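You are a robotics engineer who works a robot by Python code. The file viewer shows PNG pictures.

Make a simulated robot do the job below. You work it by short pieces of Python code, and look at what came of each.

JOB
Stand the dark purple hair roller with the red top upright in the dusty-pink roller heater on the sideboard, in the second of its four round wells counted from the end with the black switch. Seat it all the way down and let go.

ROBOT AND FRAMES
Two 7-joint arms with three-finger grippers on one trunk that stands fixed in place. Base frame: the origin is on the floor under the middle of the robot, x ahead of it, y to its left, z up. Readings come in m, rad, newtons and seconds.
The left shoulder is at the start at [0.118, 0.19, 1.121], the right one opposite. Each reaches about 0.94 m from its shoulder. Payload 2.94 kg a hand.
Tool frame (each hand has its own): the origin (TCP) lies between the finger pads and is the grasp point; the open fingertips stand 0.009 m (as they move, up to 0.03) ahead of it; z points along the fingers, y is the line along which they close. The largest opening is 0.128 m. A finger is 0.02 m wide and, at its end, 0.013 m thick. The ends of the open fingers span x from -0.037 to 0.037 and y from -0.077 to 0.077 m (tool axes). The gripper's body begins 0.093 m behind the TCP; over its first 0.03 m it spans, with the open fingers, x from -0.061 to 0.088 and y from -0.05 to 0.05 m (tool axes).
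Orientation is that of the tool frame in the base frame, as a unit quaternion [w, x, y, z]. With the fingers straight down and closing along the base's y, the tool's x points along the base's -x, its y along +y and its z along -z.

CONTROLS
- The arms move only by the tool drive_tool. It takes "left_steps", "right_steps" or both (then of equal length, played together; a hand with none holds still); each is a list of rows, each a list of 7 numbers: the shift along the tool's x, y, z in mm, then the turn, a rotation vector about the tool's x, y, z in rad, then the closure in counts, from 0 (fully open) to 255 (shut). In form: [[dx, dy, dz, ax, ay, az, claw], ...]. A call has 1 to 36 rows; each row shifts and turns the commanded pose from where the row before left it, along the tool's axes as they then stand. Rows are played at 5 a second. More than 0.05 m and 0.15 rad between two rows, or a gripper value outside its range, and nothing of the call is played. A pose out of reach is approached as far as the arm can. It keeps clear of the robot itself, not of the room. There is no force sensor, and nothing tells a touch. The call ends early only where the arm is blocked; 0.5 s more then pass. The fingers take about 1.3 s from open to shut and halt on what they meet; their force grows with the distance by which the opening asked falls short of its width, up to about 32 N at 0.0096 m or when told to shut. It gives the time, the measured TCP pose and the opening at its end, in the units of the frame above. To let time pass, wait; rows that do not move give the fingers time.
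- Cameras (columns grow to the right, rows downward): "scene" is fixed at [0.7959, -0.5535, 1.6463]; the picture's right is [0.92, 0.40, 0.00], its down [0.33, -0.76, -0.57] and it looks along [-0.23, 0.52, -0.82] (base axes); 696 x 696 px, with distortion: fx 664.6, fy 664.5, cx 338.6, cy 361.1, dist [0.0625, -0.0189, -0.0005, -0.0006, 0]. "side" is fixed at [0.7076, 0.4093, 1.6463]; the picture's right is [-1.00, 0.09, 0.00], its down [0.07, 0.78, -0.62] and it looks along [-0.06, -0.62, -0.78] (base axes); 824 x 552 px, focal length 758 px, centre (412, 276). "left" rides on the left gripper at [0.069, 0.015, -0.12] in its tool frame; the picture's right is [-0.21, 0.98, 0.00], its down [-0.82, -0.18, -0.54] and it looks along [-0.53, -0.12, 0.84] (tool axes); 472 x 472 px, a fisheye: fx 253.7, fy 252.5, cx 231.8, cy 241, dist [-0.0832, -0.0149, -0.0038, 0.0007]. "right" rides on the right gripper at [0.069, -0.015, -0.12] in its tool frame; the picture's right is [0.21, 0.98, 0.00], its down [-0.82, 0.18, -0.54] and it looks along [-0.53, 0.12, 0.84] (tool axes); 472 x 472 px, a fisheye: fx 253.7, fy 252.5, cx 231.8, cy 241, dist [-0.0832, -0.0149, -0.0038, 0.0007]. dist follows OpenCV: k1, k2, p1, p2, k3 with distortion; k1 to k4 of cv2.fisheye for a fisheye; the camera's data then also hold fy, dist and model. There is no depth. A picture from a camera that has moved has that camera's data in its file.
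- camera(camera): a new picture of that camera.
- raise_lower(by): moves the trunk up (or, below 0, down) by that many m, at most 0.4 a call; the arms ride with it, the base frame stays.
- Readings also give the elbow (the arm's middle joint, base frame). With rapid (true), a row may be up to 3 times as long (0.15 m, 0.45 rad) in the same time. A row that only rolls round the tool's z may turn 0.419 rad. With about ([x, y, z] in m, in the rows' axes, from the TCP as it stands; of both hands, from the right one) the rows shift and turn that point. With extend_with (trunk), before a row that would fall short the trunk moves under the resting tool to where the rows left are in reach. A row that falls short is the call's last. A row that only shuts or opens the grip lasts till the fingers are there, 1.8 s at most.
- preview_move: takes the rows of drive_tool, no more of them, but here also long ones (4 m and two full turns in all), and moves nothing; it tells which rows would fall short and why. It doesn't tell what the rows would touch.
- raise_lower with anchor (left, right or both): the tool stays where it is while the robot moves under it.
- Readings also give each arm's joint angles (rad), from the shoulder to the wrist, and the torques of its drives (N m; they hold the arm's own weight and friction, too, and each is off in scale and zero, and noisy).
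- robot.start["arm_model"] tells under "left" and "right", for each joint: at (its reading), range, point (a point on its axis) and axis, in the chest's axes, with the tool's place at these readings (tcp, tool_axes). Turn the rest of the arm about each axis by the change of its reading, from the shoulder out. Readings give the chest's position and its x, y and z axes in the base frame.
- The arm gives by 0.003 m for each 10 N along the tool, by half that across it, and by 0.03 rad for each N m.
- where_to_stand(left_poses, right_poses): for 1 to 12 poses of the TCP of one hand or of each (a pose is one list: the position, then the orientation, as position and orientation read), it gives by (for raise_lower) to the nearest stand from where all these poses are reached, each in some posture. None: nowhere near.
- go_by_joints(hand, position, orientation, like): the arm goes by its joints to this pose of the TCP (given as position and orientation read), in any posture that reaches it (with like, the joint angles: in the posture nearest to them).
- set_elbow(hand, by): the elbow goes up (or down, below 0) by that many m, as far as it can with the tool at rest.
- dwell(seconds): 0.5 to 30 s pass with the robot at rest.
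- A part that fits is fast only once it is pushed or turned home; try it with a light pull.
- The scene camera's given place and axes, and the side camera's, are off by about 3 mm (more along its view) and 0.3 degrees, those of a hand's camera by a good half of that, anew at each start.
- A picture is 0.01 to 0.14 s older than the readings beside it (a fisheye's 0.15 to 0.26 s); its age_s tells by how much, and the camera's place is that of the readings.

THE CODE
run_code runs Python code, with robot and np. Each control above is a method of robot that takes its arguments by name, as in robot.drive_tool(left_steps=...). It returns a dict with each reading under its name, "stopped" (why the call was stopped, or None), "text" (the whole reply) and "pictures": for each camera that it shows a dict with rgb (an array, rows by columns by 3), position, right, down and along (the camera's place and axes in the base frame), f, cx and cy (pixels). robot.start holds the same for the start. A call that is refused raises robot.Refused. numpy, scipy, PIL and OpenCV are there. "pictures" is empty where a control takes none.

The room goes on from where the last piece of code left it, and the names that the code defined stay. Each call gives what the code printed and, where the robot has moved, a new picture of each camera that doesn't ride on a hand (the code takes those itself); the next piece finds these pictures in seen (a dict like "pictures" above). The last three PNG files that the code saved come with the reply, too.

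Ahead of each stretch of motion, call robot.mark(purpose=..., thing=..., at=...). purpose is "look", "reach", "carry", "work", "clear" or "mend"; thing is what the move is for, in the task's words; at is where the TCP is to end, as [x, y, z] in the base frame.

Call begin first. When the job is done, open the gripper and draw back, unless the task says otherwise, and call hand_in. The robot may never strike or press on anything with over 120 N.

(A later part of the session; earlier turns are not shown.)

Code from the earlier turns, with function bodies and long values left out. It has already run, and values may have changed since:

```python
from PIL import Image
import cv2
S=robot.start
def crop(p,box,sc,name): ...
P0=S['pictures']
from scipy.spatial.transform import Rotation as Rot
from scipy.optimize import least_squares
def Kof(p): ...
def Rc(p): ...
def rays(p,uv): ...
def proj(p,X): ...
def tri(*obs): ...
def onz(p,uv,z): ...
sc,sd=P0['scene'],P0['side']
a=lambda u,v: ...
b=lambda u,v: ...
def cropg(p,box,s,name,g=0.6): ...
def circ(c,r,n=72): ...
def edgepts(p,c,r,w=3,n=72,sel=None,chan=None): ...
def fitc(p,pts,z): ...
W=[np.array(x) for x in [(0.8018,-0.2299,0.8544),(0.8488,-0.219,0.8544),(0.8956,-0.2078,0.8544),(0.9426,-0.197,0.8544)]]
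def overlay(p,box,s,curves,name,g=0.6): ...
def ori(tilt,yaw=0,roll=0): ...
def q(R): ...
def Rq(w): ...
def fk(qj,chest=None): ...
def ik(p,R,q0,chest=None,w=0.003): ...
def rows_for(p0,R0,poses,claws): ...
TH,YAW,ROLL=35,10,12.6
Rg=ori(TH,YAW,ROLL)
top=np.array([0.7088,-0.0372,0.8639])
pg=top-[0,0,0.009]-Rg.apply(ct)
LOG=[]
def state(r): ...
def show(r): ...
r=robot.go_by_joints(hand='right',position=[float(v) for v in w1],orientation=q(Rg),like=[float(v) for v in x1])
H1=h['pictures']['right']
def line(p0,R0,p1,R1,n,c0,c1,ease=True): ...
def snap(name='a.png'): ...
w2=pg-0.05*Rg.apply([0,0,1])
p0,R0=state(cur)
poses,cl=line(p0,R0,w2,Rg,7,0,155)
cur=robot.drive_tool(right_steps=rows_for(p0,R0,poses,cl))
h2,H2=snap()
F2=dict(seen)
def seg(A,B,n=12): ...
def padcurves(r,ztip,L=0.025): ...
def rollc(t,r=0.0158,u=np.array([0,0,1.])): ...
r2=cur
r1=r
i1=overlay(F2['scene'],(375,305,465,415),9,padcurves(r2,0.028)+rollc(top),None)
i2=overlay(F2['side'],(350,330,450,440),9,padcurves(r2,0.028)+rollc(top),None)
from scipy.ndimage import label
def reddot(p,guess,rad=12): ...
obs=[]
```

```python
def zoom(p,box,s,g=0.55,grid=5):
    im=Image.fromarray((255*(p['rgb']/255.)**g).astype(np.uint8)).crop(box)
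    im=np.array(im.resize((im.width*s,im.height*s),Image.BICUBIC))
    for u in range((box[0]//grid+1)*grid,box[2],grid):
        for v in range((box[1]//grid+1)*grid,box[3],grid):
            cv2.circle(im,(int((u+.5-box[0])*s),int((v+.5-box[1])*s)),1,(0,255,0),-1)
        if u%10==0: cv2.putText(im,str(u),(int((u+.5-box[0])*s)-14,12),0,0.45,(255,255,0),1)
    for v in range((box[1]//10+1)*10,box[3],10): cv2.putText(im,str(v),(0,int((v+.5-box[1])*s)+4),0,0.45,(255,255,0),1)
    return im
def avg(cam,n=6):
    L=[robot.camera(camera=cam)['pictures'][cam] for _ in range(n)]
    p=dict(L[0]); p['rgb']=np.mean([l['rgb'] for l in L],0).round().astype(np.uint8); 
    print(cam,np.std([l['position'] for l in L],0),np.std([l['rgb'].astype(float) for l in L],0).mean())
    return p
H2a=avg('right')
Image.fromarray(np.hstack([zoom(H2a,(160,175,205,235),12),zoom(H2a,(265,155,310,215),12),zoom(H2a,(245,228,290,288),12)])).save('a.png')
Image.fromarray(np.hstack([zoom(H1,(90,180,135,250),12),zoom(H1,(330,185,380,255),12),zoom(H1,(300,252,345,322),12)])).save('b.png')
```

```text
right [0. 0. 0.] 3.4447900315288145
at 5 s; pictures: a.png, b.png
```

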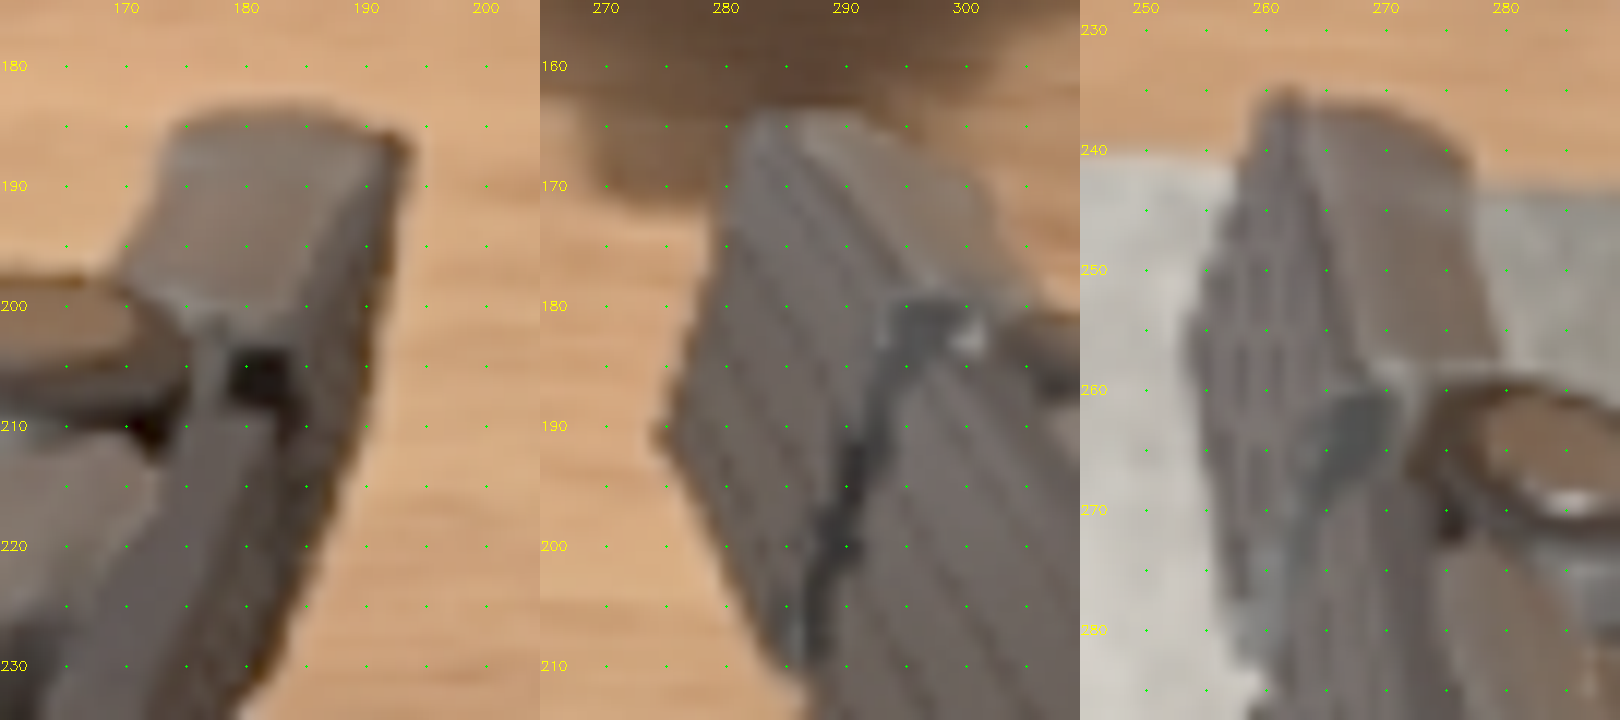

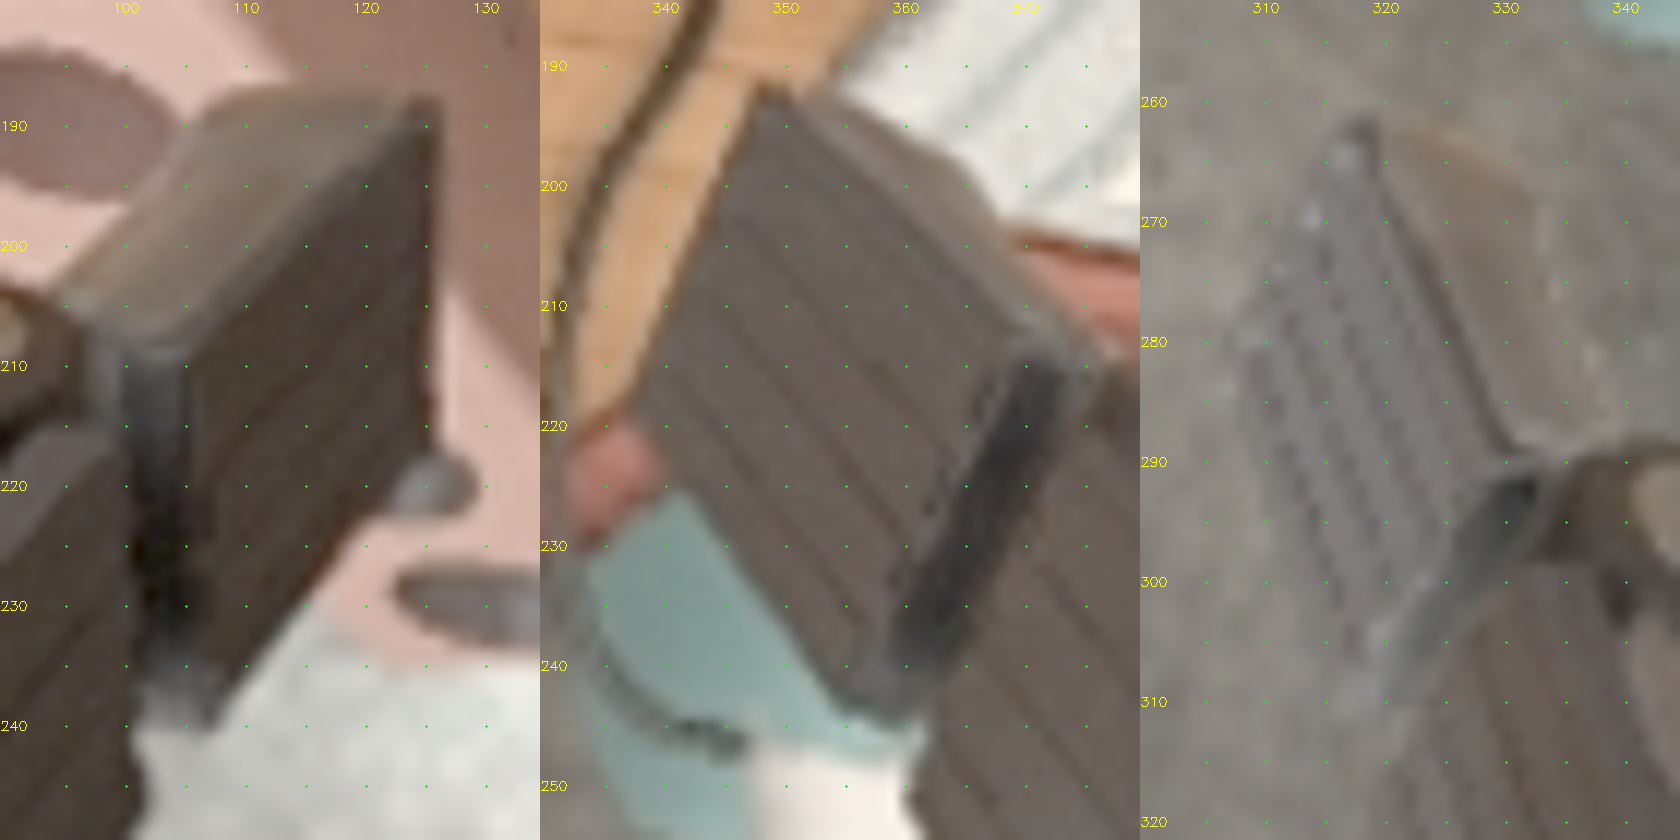

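```python
def unit(v): v=np.array(v,float); return v/np.linalg.norm(v)
# nominal right camera mount
Mn=np.mean([state(rr)[1].inv().apply(Rc(H).T) for rr,H in [(S,P0['right']),(r1,H1),(r2,H2)]],0).T
u_,s_,v_=np.linalg.svd(Mn); Mn=Rot.from_matrix(u_@v_); tn=np.array([0.069,-0.015,-0.12])
def mk(p,pos,R):
    d=dict(p); M=R.as_matrix(); d['position']=np.array(pos); d['right'],d['down'],d['along']=M.T; return d
# tool-fixed corner picks: (x, side, dz(0 tip /1 base), uv)
C1=[(.01,-1,0,(126.2,187.0)),(-.01,-1,0,(125.5,216.5)),(.01,-1,1,(105.3,209)),(-.01,-1,1,(107,241)),
(.037,1,0,(347.7,191.0)),(.017,1,0,(337,218.8)),(.037,1,1,(368.5,211.5)),(.017,1,1,(355.7,244)),
(-.017,1,0,(316.3,261.2)),(-.037,1,0,(306.5,282.5)),(-.017,1,1,(328.3,289.3)),(-.037,1,1,(317.5,309.5))]
C2=[(.01,-1,0,(194,185.5)),(-.01,-1,0,(190.3,209)),(.037,1,0,(281.3,163.3)),(.017,1,0,(274,191)),(.037,1,1,(293.5,178.5)),(.017,1,1,(284.3,211)),
(-.017,1,0,(259.5,234.5)),(-.037,1,0,(252.7,256)),(-.017,1,1,(265.5,257.5)),(-.037,1,1,(257,282))]
def cornerX(C,w,zt,L,pitch,hw):
    X=[]
    for x,s,bz,uv in C:
        xc=0 if s<0 else np.sign(x)*pitch; e=np.sign(x-(0 if s<0 else np.sign(x)*0.027))
        X.append((xc+e*hw,s*w/2,zt-bz*L))
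    return np.array(X),np.array([c[3] for c in C])
def f(a):
    cam=mk(H1,tn+a[:3],Rot.from_rotvec(a[3:6])*Mn); z1,z2,L,pitch,hw=a[6:11]; res=[]
    for C,w,z in [(C1,0.128,z1),(C2,0.0503,z2)]:
        X,uv=cornerX(C,w,z,L,pitch,hw); res.append((proj(cam,X)-uv).ravel()/0.7)
    return np.r_[np.concatenate(res),a[:3]/0.0017,a[3:6]/0.003,(z1-0.009)/0.0005,(pitch+hw-0.037)/0.0004,(hw-0.01)/0.0004]
s=least_squares(f,[0]*6+[0.009,0.028,0.025,0.027,0.01],x_scale=0.001); print(s.x*1000,np.round(s.fun,1))
mount0=s.x.copy()
def handcam(H,p,R,m=None):
    m=mount0 if m is None else m
    return mk(H,p+R.apply(tn+m[:3]),R*Rot.from_rotvec(m[3:6])*Mn)
c2=handcam(H2a,*state(r2)); c1=handcam(H1,*state(r1))
print(onz(c2,obs[5][1],0.864),onz(c1,obs[4][1],0.864))
pts=edgepts(c2,onz(c2,obs[5][1],0.864)[0],0.0155,w=3); print(fitc(c2,pts,0.864))
```

```text
[-1.3816  0.4115 -0.3216 -2.718  -0.2691 -2.0102  9.0278 29.75   28.7318
 26.4211  9.6328] [-0.1  0.6 -0.3 -0.7  0.9 -0.2  0.6  0.2  0.3 -0.1 -0.2 -0.8  1.   1.5
 -1.5 -0.6  1.5 -0.7  0.4 -1.3  1.6  0.3 -1.9  1.9  0.8 -0.7 -0.3  3.5
  1.7 -0.   0.2 -0.5 -0.7 -1.2 -2.8 -1.5  1.2 -0.6  0.6 -0.1 -0.8  1.8
 -1.1 -0.1 -0.8  0.2 -0.2 -0.9 -0.1 -0.7  0.1 -2.4 -0.9]
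[[ 0.714  -0.0369  0.864 ]] [[ 0.7147 -0.0342  0.864 ]]
(array([ 0.7124, -0.0369,  0.0156]), np.float64(0.0001693281995678881))
at 5 s; pictures: none, as the robot has not moved
```

```python
c0=handcam(P0['right'],*state(S))
lid=tri((sc,(338.5,427.5)),(sd,(445,352.5)))[0]; bowl=tri((sc,(389,331)),(sd,(454.5,464)))[0]
print(lid,bowl)
CIR={'w0':(W[0],0.0183),'w1':(W[1],0.0183),'w2':(W[2],0.0183),'w3':(W[3],0.0183),'top':(top,0.0157),'dot':(top,0.0068)}
ims=[]
for cam,box,s_ in [(c2,(35,150,135,270),7),(c1,(65,140,165,260),7),(c0,(180,250,280,370),7)]:
    ims.append(overlay(cam,box,s_,[(circ(c,r,24),(0,255,0)) for c,r in CIR.values()],None,0.8))
Image.fromarray(np.hstack(ims)).save('a.png')
F2sc=avg('scene');F2sd=avg('side')
Image.fromarray(np.hstack([zoom(F2sc,(385,325,460,395),12),zoom(F2sd,(355,340,430,410),12)])).save('b.png')
```

```text
[ 0.6118 -0.1305  0.8032] [0.6219 0.0396 0.8322]
scene [0. 0. 0.] 0.6621073846175193
side [0. 0. 0.] 0.6700787728121879
at 5 s; pictures: b.png
```

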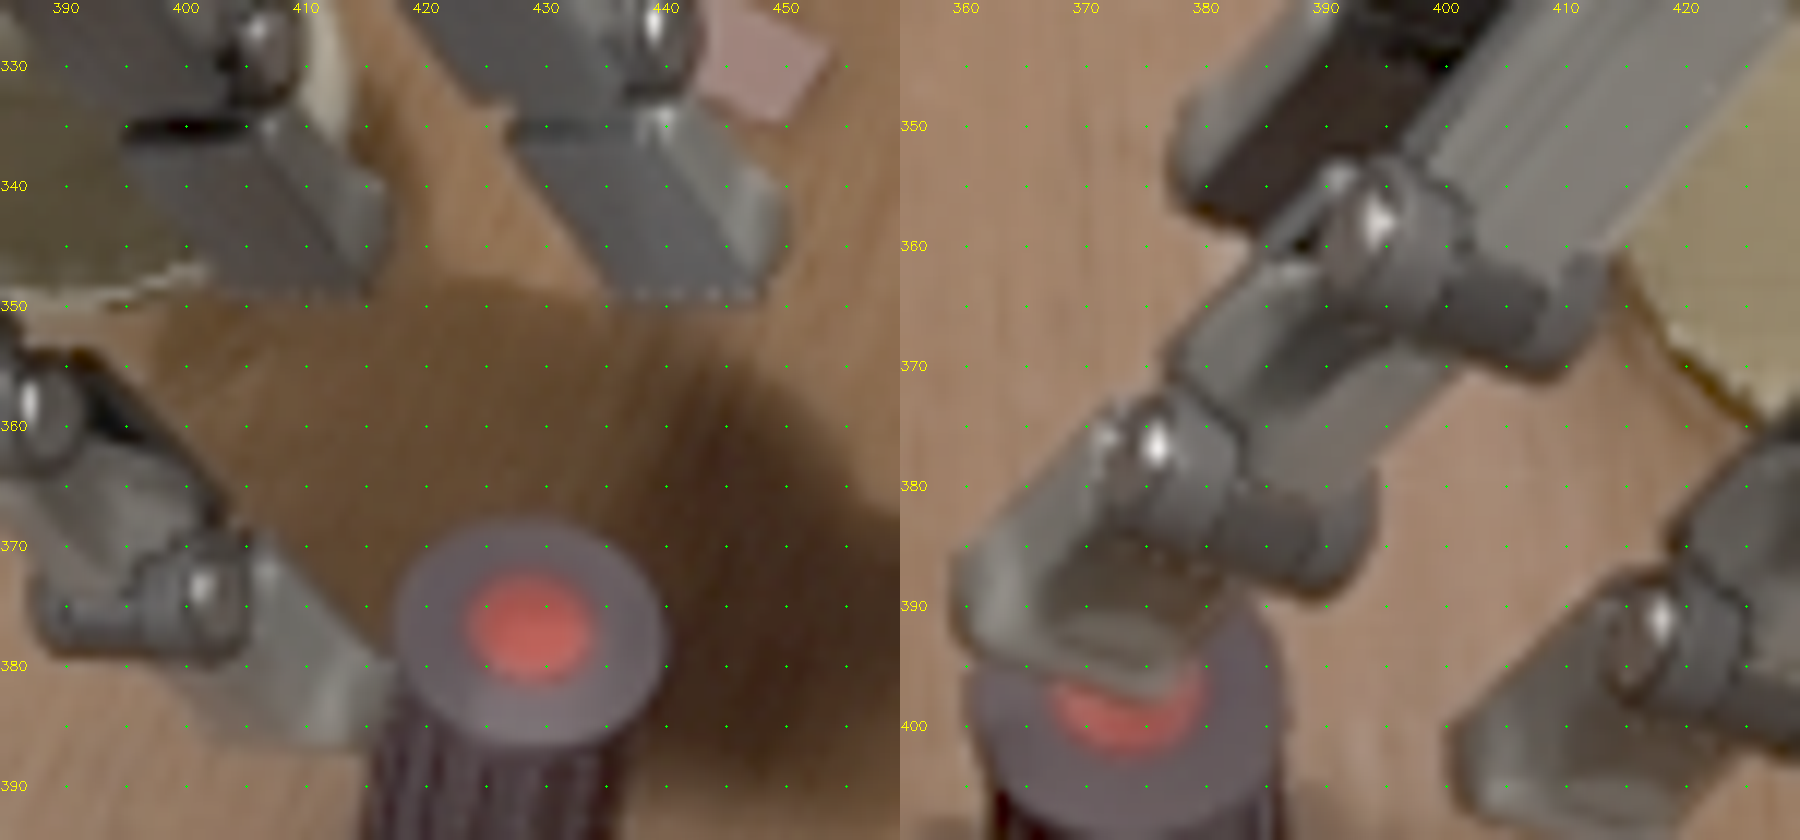

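View /workdir/runs/start0/a.png

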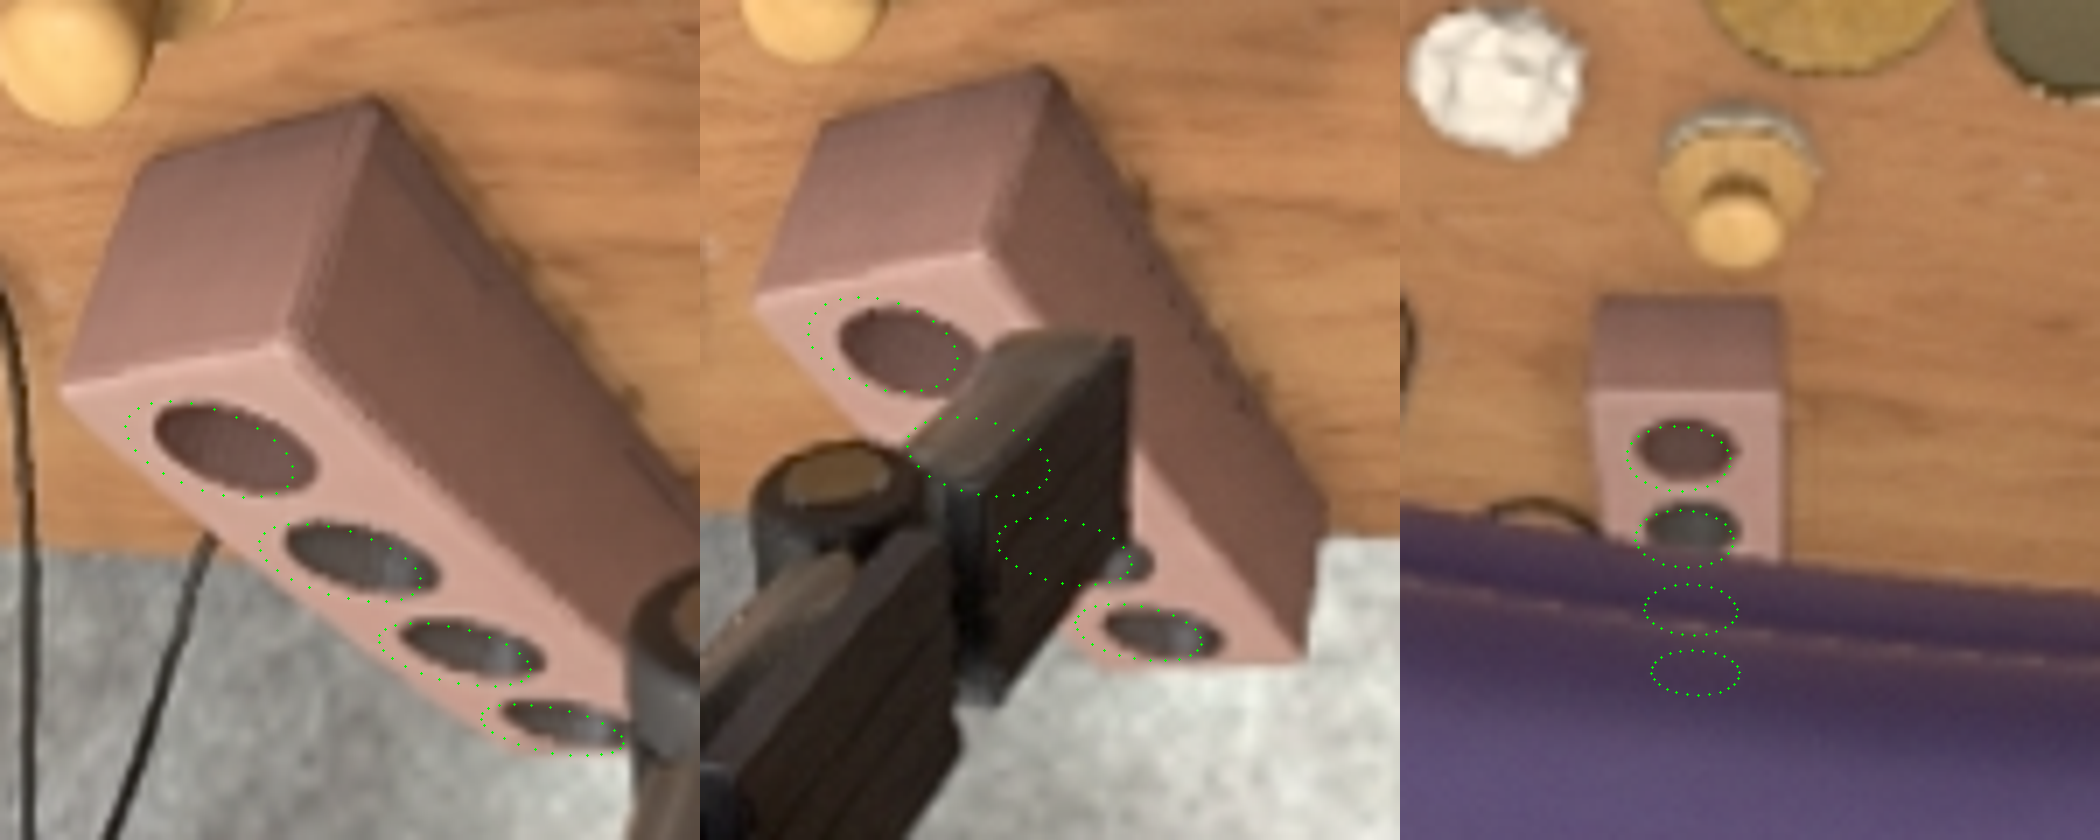

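```python
def getedge(cam,uv,z,r,w=2.5,sel=None):
    c=onz(cam,uv,z)[0]
    for it in range(3):
        pts=edgepts(cam,c,r,w=w,n=40,sel=sel); x,_=fitc(cam,pts,z); c=np.array([x[0],x[1],z]); r=x[2]
    return pts
def cres(cam,c,r,pts):
    X=onz(cam,pts,c[2]); d=X[:,:2]-c[:2]; t=np.arctan2(d[:,1],d[:,0])
    P=lambda t:proj(cam,np.c_[c[0]+r*np.cos(t),c[1]+r*np.sin(t),np.full(len(t),c[2])])
    A=P(t);T=P(t+0.01)-A;T/=np.linalg.norm(T,axis=1,keepdims=True)
    return (pts-A)[:,0]*T[:,1]-(pts-A)[:,1]*T[:,0]
E=[] # (camname, circle, pts)
for i,(A,B) in enumerate([((240,292),(781,226)),((438,329),(601,271)),((640,366),(420,318)),((845,405),(234,365))]):
    E.append(('sc','w%d'%i,getedge(sc,(400+A[0]/5-.5,470+A[1]/5-.5),0.8544,0.0183)))
    E.append(('sd','w%d'%i,getedge(sd,(140+B[0]/5-.5,235+B[1]/5-.5),0.8544,0.0183)))
for i,(u,v) in enumerate([(235,450),(363,560),(472,650)]): E.append(('h2','w%d'%i,getedge(c2,(35+u/7-.5,150+v/7-.5),0.8544,0.0183,w=2)))
E.append(('h1','w3',getedge(c1,(65+465/7-.5,140+635/7-.5),0.8544,0.0183,w=1.5)))
E.append(('h1','w0',getedge(c1,(65+212/7-.5,140+350/7-.5),0.8544,0.0183,w=2)))
E.append(('h0','w0',getedge(c0,(180+288/7-.5,250+450/7-.5),0.8544,0.0183,w=1.5)))
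for nm,cam,uv in [('sc',sc,obs[0][1]),('sd',sd,obs[1][1]),('h1',c1,obs[4][1]),('h2',c2,obs[5][1])]:
    E.append((nm,'top',getedge(cam,uv,0.8635,0.0156,w=2)))
def halfsel(cam,c,n=40):
    t=np.linspace(0,2*np.pi,n,endpoint=False); d=unit(cam['position'][:2]-c[:2]); return (np.cos(t)*d[0]+np.sin(t)*d[1])>0.35
for nm,cam,uv in [('sc',sc,obs[0][1]),('sd',sd,obs[1][1]),('h1',c1,obs[4][1]),('h2',c2,obs[5][1])]:
    c=onz(cam,uv,0.8645)[0]-[0,0,0.0655]; E.append((nm,'bot',edgepts(cam,c,0.0156,w=2.5,n=40,sel=halfsel(cam,c))))
PT=[('sc','dot',obs[0][1]),('sd','dot',obs[1][1]),('h0','dot',obs[3][1]),('h1','dot',obs[4][1]),('h2','dot',obs[5][1])]
Csc=[(.037,1,0,(404.3,349)),(.017,1,0,(415.7,349)),(.037,1,1,(394.3,336.3)),(.017,1,1,(405.5,336.3)),(-.017,1,0,(436,349.7)),(-.037,1,0,(447.7,349.7)),(-.017,1,1,(426.5,336)),(-.037,1,1,(438,336))]
Csd=[(-.01,-1,0,(378.7,355.7))]
def toolprior(rr,H):
    p,R=state(rr); Rh=Rot.from_matrix(Rc(H))*Mn.inv()
    return p,R,H['position'],Rh
shots={'h0':(S,P0['right']),'h1':(r1,H1),'h2':(r2,H2a)}
class Pars:
    def __init__(s): s.x=[];s.i={};s.sig=[]
    def add(s,n,v,sig):
        v=np.atleast_1d(v).astype(float); s.i[n]=slice(len(s.x),len(s.x)+len(v)); s.x+=list(v); s.sig+=list(np.broadcast_to(sig,v.shape))
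    def get(s,x): return {n:x[i] for n,i in s.i.items()}
def build():
    Q=Pars()
    Q.add('mount',[0]*6,[.0017]*3+[.003]*3); Q.add('intr',[0,0,0],[0.003,0.7,0.7])
    Q.add('sc',[0]*6,[.003]*3+[.005]*3); Q.add('sd',[0]*6,[.003]*3+[.005]*3)
    for k in shots: Q.add(k,[0]*6,[.0006]*3+[.002]*3)
    Q.add('fing',[0.009,0.029,0.028,0.027,0.01,0,0],[.0005,.002,.003,.0005,.0005,.02,.0005])
    Q.add('top',[*top,0.0156,0.065,0.001],[.02,.02,.02,.002,.005,.001])
    Q.add('well',[0.8957,-0.2081,0.8544,0.229,0.0482,0.0183],[.02,.02,.02,.1,.005,.002])
    return Q
def cams_of(g):
    out={};tools={}
    for k,p in [('sc',sc),('sd',sd)]: out[k]=mk(p,p['position']+g[k][:3],Rot.from_rotvec(g[k][3:])*Rot.from_matrix(Rc(p)))
    for k,(rr,H) in shots.items():
        p,R=state(rr); p=p+g[k][:3]; R=Rot.from_rotvec(g[k][3:])*R; tools[k]=(p,R)
        c=handcam(H,p,R,g['mount']); c['f']=H['f']*(1+g['intr'][0]); c['fy']=H['fy']*(1+g['intr'][0]); c['cx']=H['cx']+g['intr'][1]; c['cy']=H['cy']+g['intr'][2]; out[k]=c
    return out,tools
def circles(g):
    w=g['well'];t=g['top'];C={'top':(t[:3],t[3]),'bot':(t[:3]-[0,0,t[4]],t[3])}
    for i in range(4): C['w%d'%i]=(w[:3]+(i-2)*w[4]*np.array([np.cos(w[3]),np.sin(w[3]),0]),w[5])
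    return C
def resid(x,verbose=False):
    g=Q.get(x); cams,tools=cams_of(g); C=circles(g); res=[(x-np.array(Q.x))/np.array(Q.sig)]
    for k,(rr,H) in shots.items():
        p,R=tools[k]; res.append((p+R.apply(tn)-H['position'])/0.001); res.append(((R*Mn)*Rot.from_matrix(Rc(H)).inv()).as_rotvec()/0.002)
    for cn,n,pts in E:
        e=cres(cams[cn],*C[n],pts); res.append(e/0.7)
        if verbose: print(cn,n,len(e),round(np.median(e),2),round(np.std(e),2))
    for cn,n,uv in PT:
        e=proj(cams[cn],g['top'][:3]+[0,0,g['top'][5]])[0]-uv; res.append(e/0.3)
        if verbose: print(cn,n,e)
    z1,z2,L,pitch,hw,toe,dw=g['fing']
    for cn,tk,CC,w,z in [('h1','h1',C1,0.128,z1),('h2','h2',C2,0.0503,z2),('sc','h2',Csc,0.0503,z2),('sd','h2',Csd,0.0503,z2)]:
        X,uv=cornerX(CC,w+dw,z,L,pitch,hw); X[:,1]+=np.sign(X[:,1])*toe*(z-X[:,2]); p,R=tools[tk]
        e=(proj(cams[cn],p+R.apply(X))-uv); res.append(e.ravel()/0.7)
        if verbose: print(cn,np.round(e.ravel(),1))
    return np.concatenate(res)
Q=build(); sol=least_squares(resid,Q.x,x_scale=np.minimum(Q.sig,[1]*len(Q.sig)),loss='soft_l1',f_scale=1.5)
resid(sol.x,True); G=Q.get(sol.x); sg=Q.get(np.sqrt(np.diag(np.linalg.inv(sol.jac.T@sol.jac))))
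for k in G: print(k,G[k],sg[k])
```

```text
sc w0 40 -0.1 0.12
sd w0 40 0.09 0.13
sc w1 40 -0.16 0.12
sd w1 40 0.09 0.14
sc w2 40 -0.09 0.16
sd w2 40 0.09 0.12
sc w3 40 -0.09 0.11
sd w3 40 0.11 0.11
h2 w0 40 -0.02 0.2
h2 w1 40 0.05 0.16
h2 w2 40 0.04 0.23
h1 w3 40 0.03 0.25
h1 w0 39 0.17 0.53
h0 w0 40 0.02 0.26
sc top 38 0.11 0.36
sd top 39 0.05 0.36
h1 top 40 0.03 0.4
h2 top 39 0.01 0.4
sc bot 15 -0.18 0.15
sd bot 15 0.04 0.15
h1 bot 15 0.02 0.17
h2 bot 12 0.18 0.19
sc dot [ 0.0216 -0.0602]
sd dot [-0.0791  0.0895]
h0 dot [-0.2388  0.0412]
h1 dot [-0.0036  0.1103]
h2 dot [ 0.2548 -0.0652]
h1 [ 0.3  1.1  0.3  0.  -0.1 -0.2 -0.1 -0.3 -0.4  0.1 -0.8 -0.3  0.5  1.2
 -1.3 -0.4  0.3 -0.1 -0.5 -0.6  0.9  0.1 -1.5  1. ]
h2 [ 0.2 -0.2 -0.4  2.6  0.9  0.1 -0.1 -0.2  0.2 -0.5 -1.2 -1.   0.7 -0.1
  0.3  0.   0.3  1.1  0.2 -0.5]
sc [-0.2  0.1 -0.5  0.1 -0.   0.3 -0.   0.1 -0.6 -0.6 -0.2 -0.6 -0.7  0.1
 -0.  -0. ]
sd [-1.1  1.9]
mount [ 0.0003  0.0016 -0.0013  0.0017 -0.0027 -0.0003] [0.0005 0.0004 0.0008 0.0024 0.0026 0.0017]
intr [-0.0037  0.706  -0.6906] [0.0028 0.6372 0.6651]
sc [ 0.0021 -0.0015 -0.0023  0.0027 -0.0041 -0.0015] [0.0024 0.0024 0.0023 0.0026 0.0027 0.0022]
sd [ 0.0004  0.0003 -0.0009  0.0006 -0.001   0.0004] [0.0021 0.002  0.0022 0.0023 0.0023 0.0023]
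h0 [ 0.0004 -0.0003 -0.0001  0.0012 -0.0017  0.0008] [0.0005 0.0006 0.0005 0.0014 0.0013 0.0013]
h1 [-0.0002 -0.001  -0.001  -0.0005  0.0004 -0.0025] [0.0005 0.0005 0.0005 0.0012 0.0012 0.0013]
h2 [-0.0004  0.0005  0.0003 -0.0004  0.0005  0.0007] [0.0005 0.0005 0.0005 0.0012 0.0013 0.0013]
fing [0.0088 0.03   0.0282 0.0268 0.0098 0.035  0.0007] [0.0005 0.0006 0.0004 0.0002 0.0001 0.0093 0.0004]
top [ 0.7129 -0.0364  0.8632  0.016   0.0645  0.0011] [0.0007 0.0006 0.0008 0.0001 0.0004 0.0002]
well [ 0.8994 -0.2074  0.853   0.2299  0.0482  0.0183] [0.001  0.0009 0.0009 0.0026 0.0001 0.0001]
at 5 s; pictures: none, as the robot has not moved
```

```python
cams,tools=cams_of(G)
top=G['top'][:3].copy(); well=G['well'][:3].copy()
Rg=ori(TH,YAW,13.0)
ct=np.array([0.0134,0,0.0215])
pg=top-[0,0,0.008]-Rg.apply(ct); print(pg)
p0,R0=tools['h2']
poses,cl=line(p0,R0,pg,Rg,6,155,170)
cur=robot.drive_tool(right_steps=rows_for(p0,R0,poses,cl)); show(cur); print(q(Rg))
r3=cur; H3=avg('right')
def hc(H,p,R,g=None):
    g=g or G
    c=handcam(H,p,R,g['mount']); c['f']=H['f']*(1+g['intr'][0]); c['fy']=H['fy']*(1+g['intr'][0]); c['cx']=H['cx']+g['intr'][1]; c['cy']=H['cy']+g['intr'][2]; return c
def fake(p,R,w): return {'right_position':p,'right_orientation':q(R),'right_width':w}
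c3=hc(H3,pg,Rg)
overlay(c3,(150,90,350,300),6,padcurves(fake(pg,Rg,cur['right_width']),0.030,0.028)+rollc(top,0.016),'a.png')
```

```text
[ 0.7118 -0.0396  0.8803]
{'stopped': None, 'time_s': 6.2, 'right_position': [0.7132, -0.0384, 0.8805], 'right_orientation': [0.297, 0.027, 0.953, 0.059], 'right_width': 0.042, 'right_joint angles': [1.58, 0.866, -0.833, 1.812, -2.372, 1.47, -1.95], 'right_joint torques': [27.83, 8.24, 10.86, 3.56, -0.73, -0.62, 0.07], 'right_elbow': [0.4257, -0.3526, 0.9995], 'chest position': [0.07, -0.0005, 1.1188]}
[0.29466904175699526, 0.02496539932007874, 0.9533901357688178, 0.05995109411443877]
right [0. 0. 0.] 2.5331067537269876
at 6 s; pictures: scene, side, a.png
```

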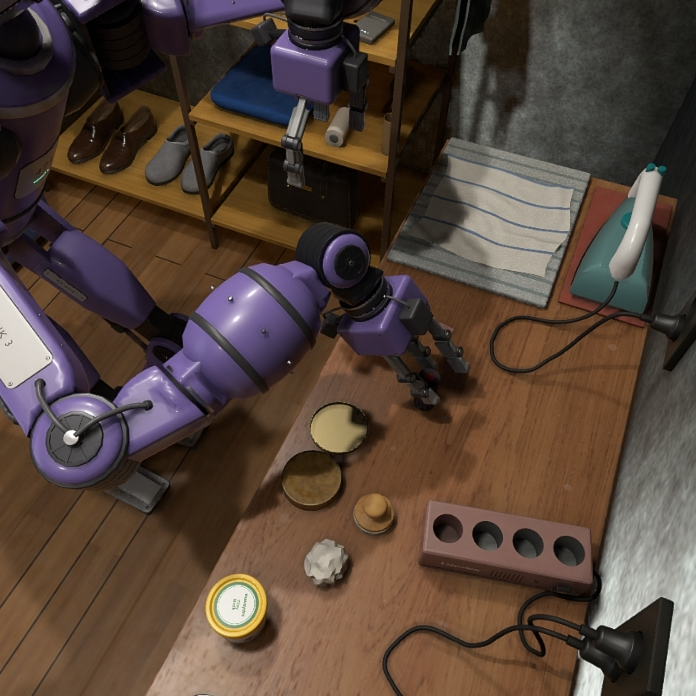

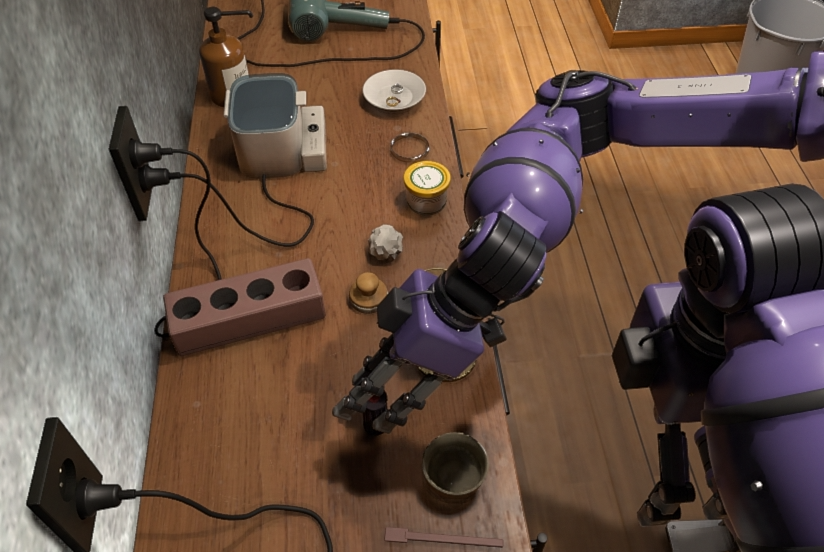

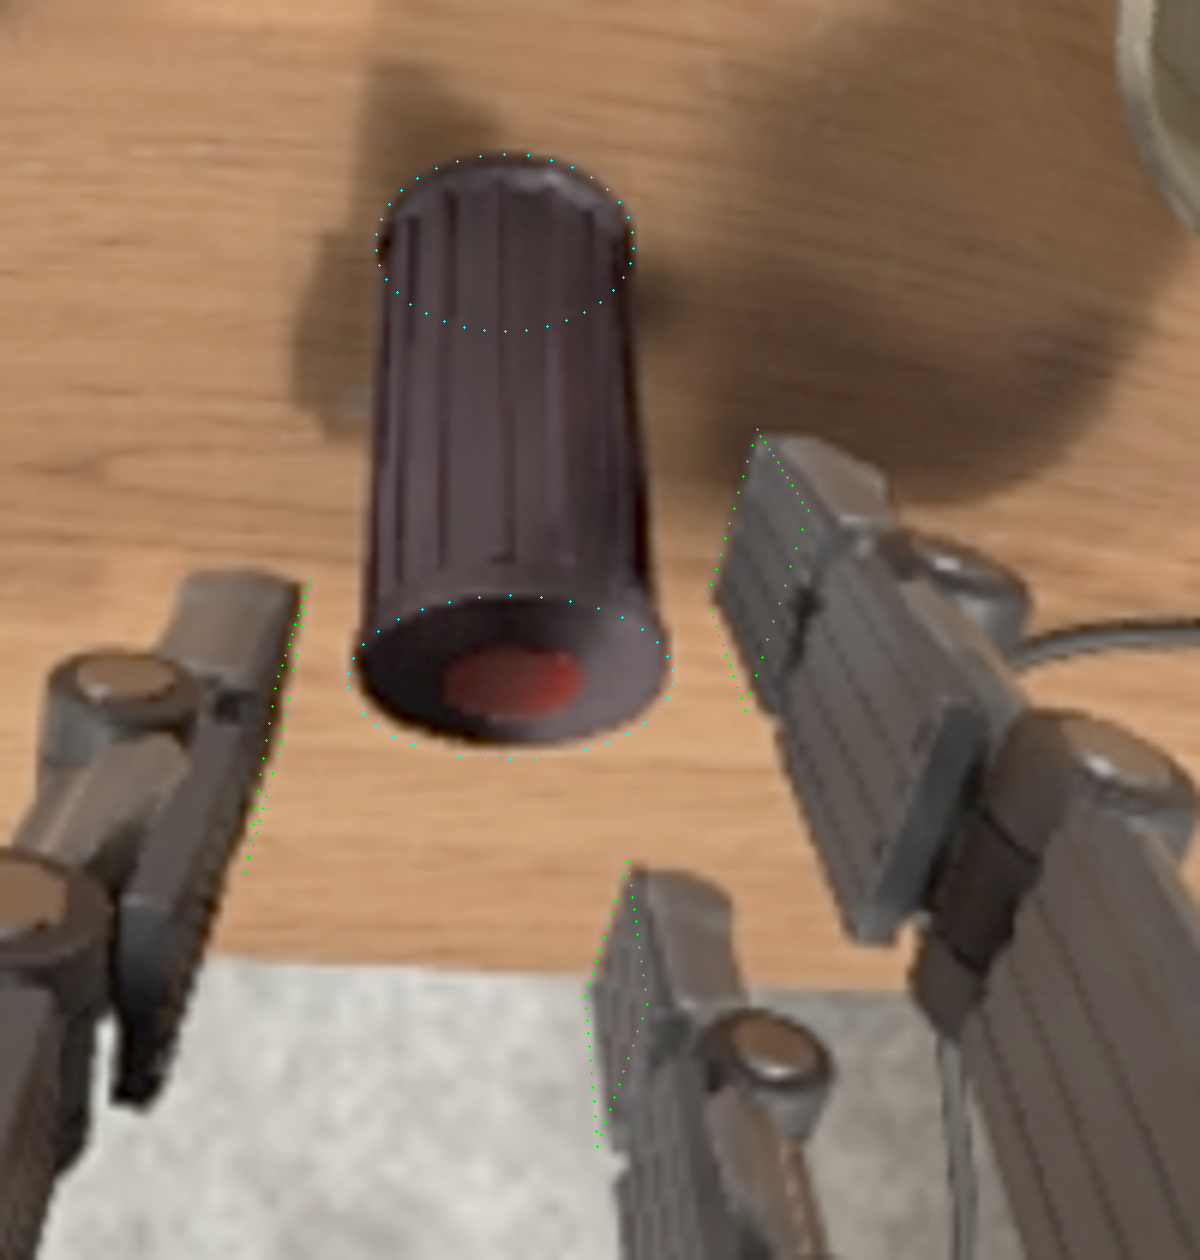

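```python
shots['h3']=(r3,H3)
uv3=reddot(H3,proj(c3,top)[0],13)
E.append(('h3','top',getedge(c3,uv3-[0,1],0.8632,0.0158,w=2)))
c=top-[0,0,0.0645]; E.append(('h3','bot',edgepts(c3,c,0.016,w=2.5,n=40,sel=halfsel(c3,c))))
Q=build(); sol=least_squares(resid,Q.x,x_scale=np.minimum(Q.sig,[1]*len(Q.sig)),loss='soft_l1',f_scale=1.5)
G=Q.get(sol.x); cams,tools=cams_of(G)
for k in ['mount','fing','top','well','h3']: print(k,G[k])
p3,R3=tools['h3']; print(p3,q(R3))
t_=R3.inv().apply(G['top'][:3]-p3); u_=R3.inv().apply([0,0,1]); print(t_,u_)
k=(0.0134-t_[0])/u_[0]; print('axis at x=13.4mm:',t_+k*u_,'below top',k)
low=p3+R3.apply([0.0366,0.0156,0.030]); print('lowest corner below top',G['top'][2]-low[2])
overlay(cams['h3'],(150,90,350,300),6,padcurves(fake(p3,R3,cur['right_width']),0.030,0.028)+rollc(G['top'][:3],0.016),'a.png')
```

```text
mount [ 0.0003  0.0007 -0.0014 -0.0007 -0.0019  0.0008]
fing [0.0088 0.0302 0.0282 0.0269 0.0098 0.0345 0.0009]
top [ 0.7132 -0.0346  0.8627  0.016   0.0649  0.0011]
well [ 0.9002 -0.2054  0.852   0.232   0.0483  0.0183]
h3 [-0.0007 -0.0022 -0.0004  0.0015 -0.0007 -0.    ]
[ 0.7125 -0.0406  0.8801] [0.29720371271846197, 0.02721568395840745, 0.9525570823497986, 0.05970146194421955]
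[0.0098 0.0037 0.0152] [-0.563   0.1299 -0.8162]
axis at x=13.4mm: [0.0134 0.0028 0.0205] below top -0.006455178125804748
lowest corner below top 0.02563142287200415
at 6 s; pictures: a.png
```

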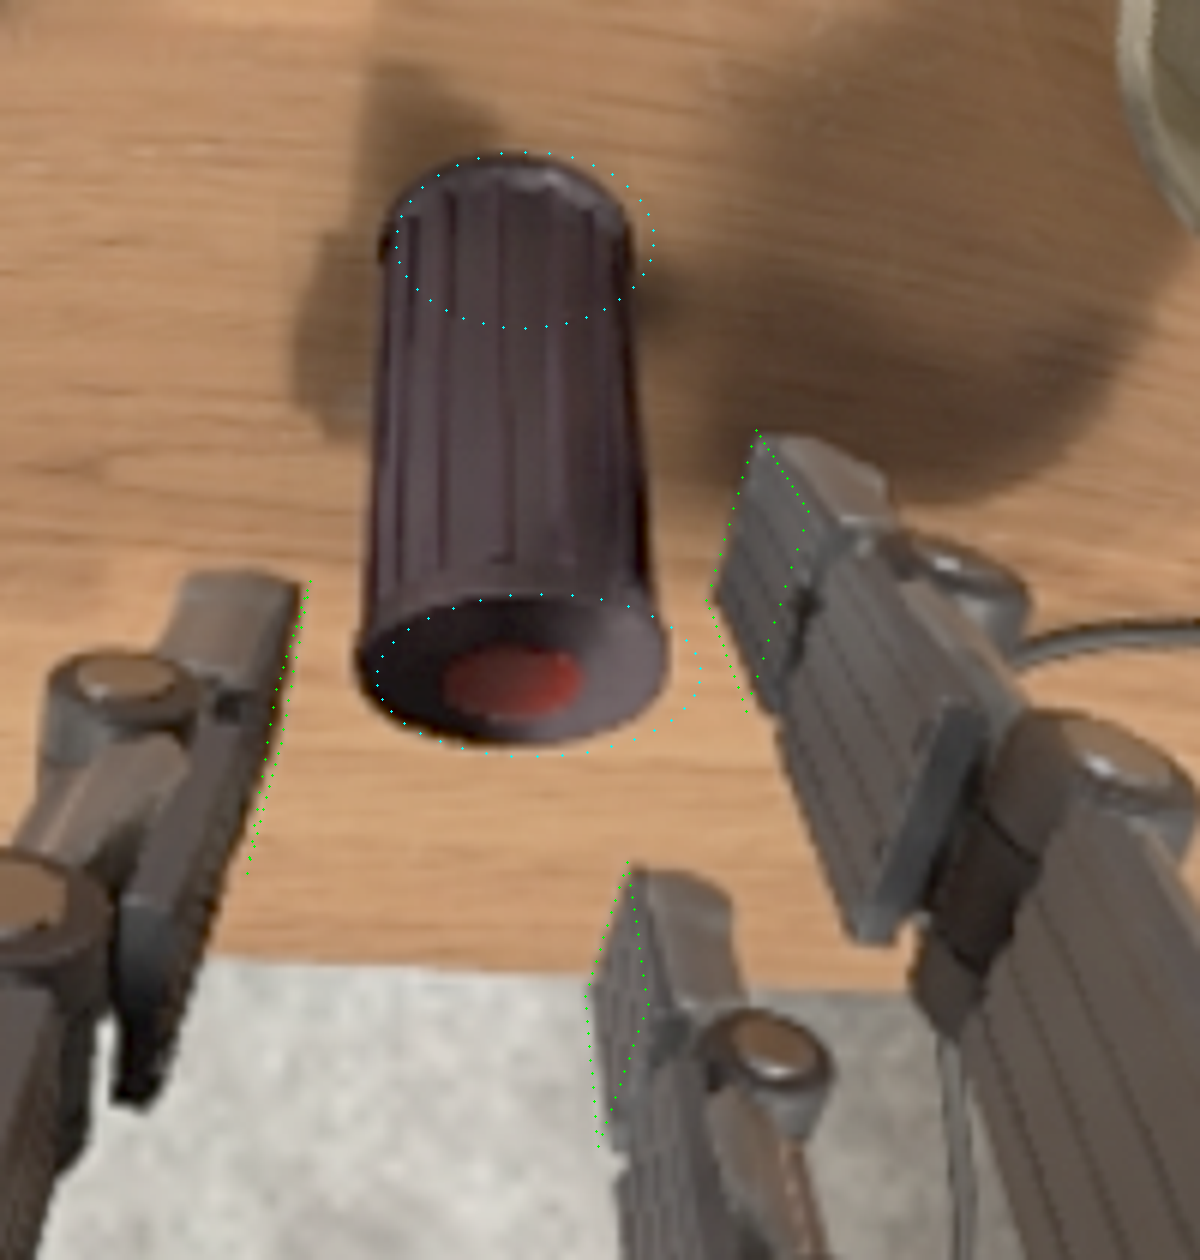

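```python
print(uv3,proj(c3,top))
E.pop(-2)
tt=np.linspace(0,2*np.pi,40,endpoint=False)
sel=(np.cos(tt)*np.cos(0.17)+np.sin(tt)*np.sin(0.17))>-0.25
pts=edgepts(c3,top-[0,0,0.0004],0.0158,w=3,n=40,sel=sel)
E.append(('h3','top',pts))
Q=build(); sol=least_squares(resid,Q.x,x_scale=np.minimum(Q.sig,[1]*len(Q.sig)),loss='soft_l1',f_scale=1.5)
G=Q.get(sol.x); cams,tools=cams_of(G)
for k in ['mount','fing','top','well','h3']: print(k,G[k])
p3,R3=tools['h3']; print(p3,q(R3))
t_=R3.inv().apply(G['top'][:3]-p3); u_=R3.inv().apply([0,0,1]); print(t_,u_)
k=(0.0134-t_[0])/u_[0]; print('axis at x=13.4mm:',t_+k*u_,'below top',k)
low=p3+R3.apply([0.0366,0.0156,0.030]); print('lowest corner below top',G['top'][2]-low[2])
overlay(cams['h3'],(150,90,350,300),6,padcurves(fake(p3,R3,cur['right_width']),0.030,0.028)+rollc(G['top'][:3],0.016),'a.png')
```

```text
[241.5295 204.2776] [[234.5103 203.619 ]]
mount [ 0.0005  0.0014 -0.0018  0.0013 -0.0023 -0.0002]
fing [0.0088 0.0303 0.0283 0.0269 0.0098 0.0361 0.0009]
top [ 0.7134 -0.0357  0.8623  0.016   0.0646  0.0011]
well [ 0.9002 -0.2069  0.8521  0.2303  0.0483  0.0183]
h3 [-0.0013 -0.0008  0.0003 -0.0006 -0.0001  0.0003]
[ 0.7119 -0.0392  0.8808] [0.2969509462058626, 0.026764567630457255, 0.9527089023791478, 0.05873279147560441]
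[0.0095 0.0011 0.0163] [-0.5627  0.1278 -0.8167]
axis at x=13.4mm: [0.0134 0.0002 0.022 ] below top -0.006976985336328332
lowest corner below top 0.02463596764225162
at 6 s; pictures: a.png
```

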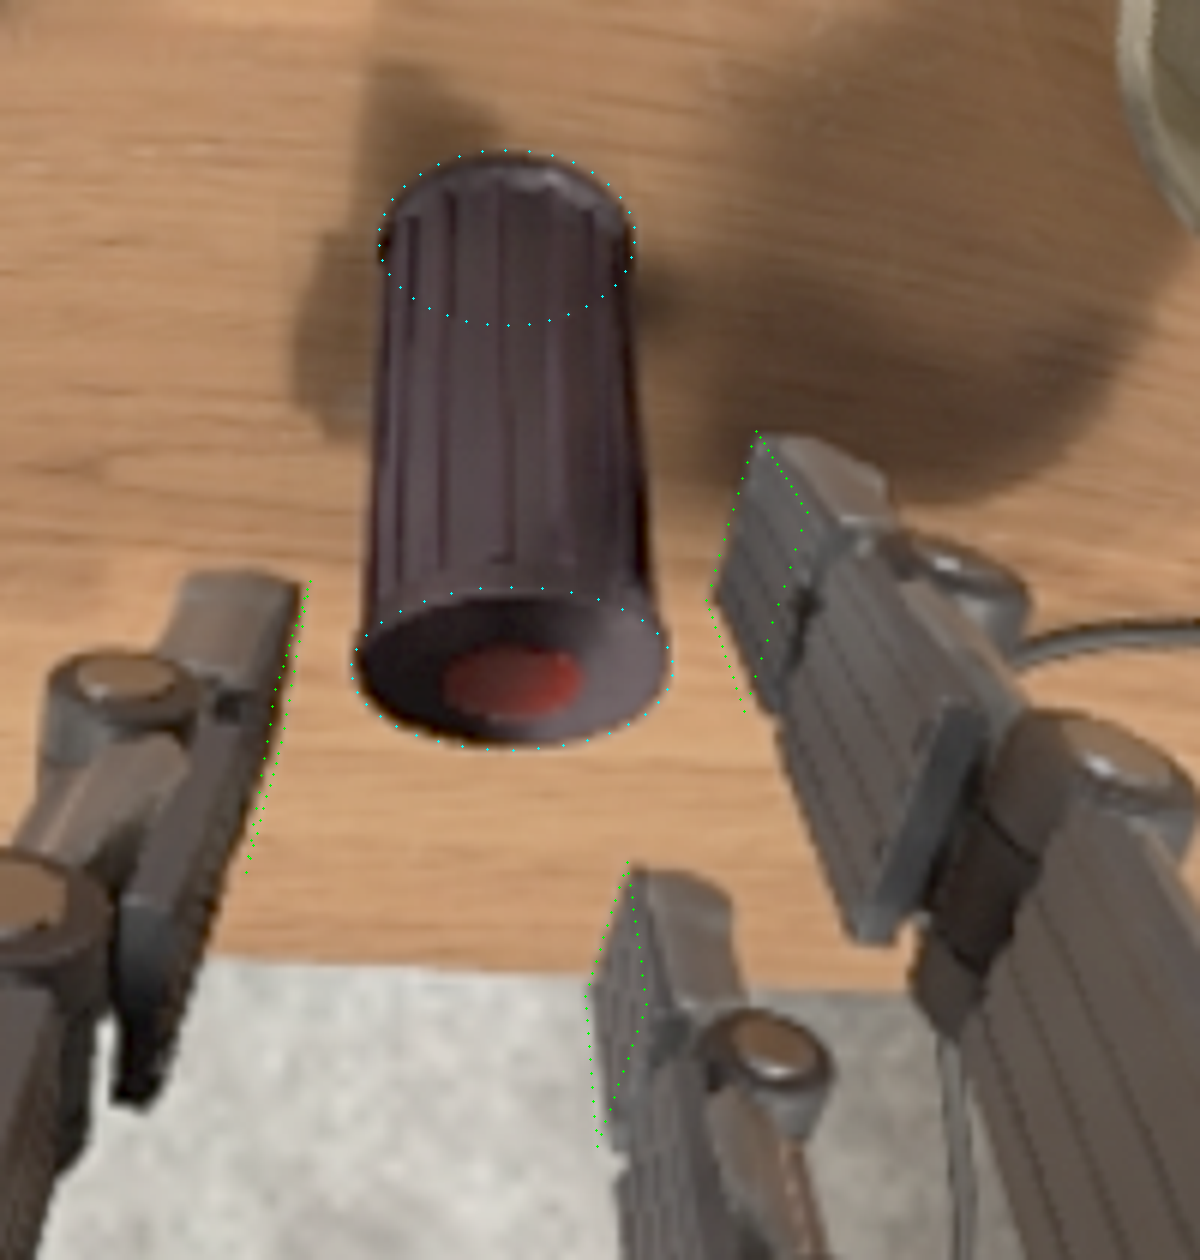

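```python
pg2=p3+R3.apply([0,0,0.001])+[0,0,-0.0006]
rows=rows_for(p3,R3,[(pg2,R3),(pg2,R3),(pg2,R3),(pg2,R3)],[181,192,203,203])
cur=robot.drive_tool(right_steps=rows); show(cur)
r4=cur; H4=avg('right'); c4=hc(H4,pg2,R3)
overlay(c4,(150,90,350,300),6,padcurves(fake(pg2,R3,cur['right_width']),0.030,0.028)+rollc(G['top'][:3],0.016),'a.png')
```

```text
{'stopped': None, 'time_s': 7.3, 'right_position': [0.7139, -0.0391, 0.8778], 'right_orientation': [0.297, 0.027, 0.953, 0.06], 'right_width': 0.0303, 'right_joint angles': [1.578, 0.866, -0.833, 1.806, -2.374, 1.466, -1.953], 'right_joint torques': [27.57, 8.06, 10.51, 3.09, -0.69, -0.54, 0.07], 'right_elbow': [0.4257, -0.3526, 0.9995], 'chest position': [0.0698, -0.0005, 1.1188]}
right [0. 0. 0.] 3.370387210593568
at 7 s; pictures: scene, side, a.png
```

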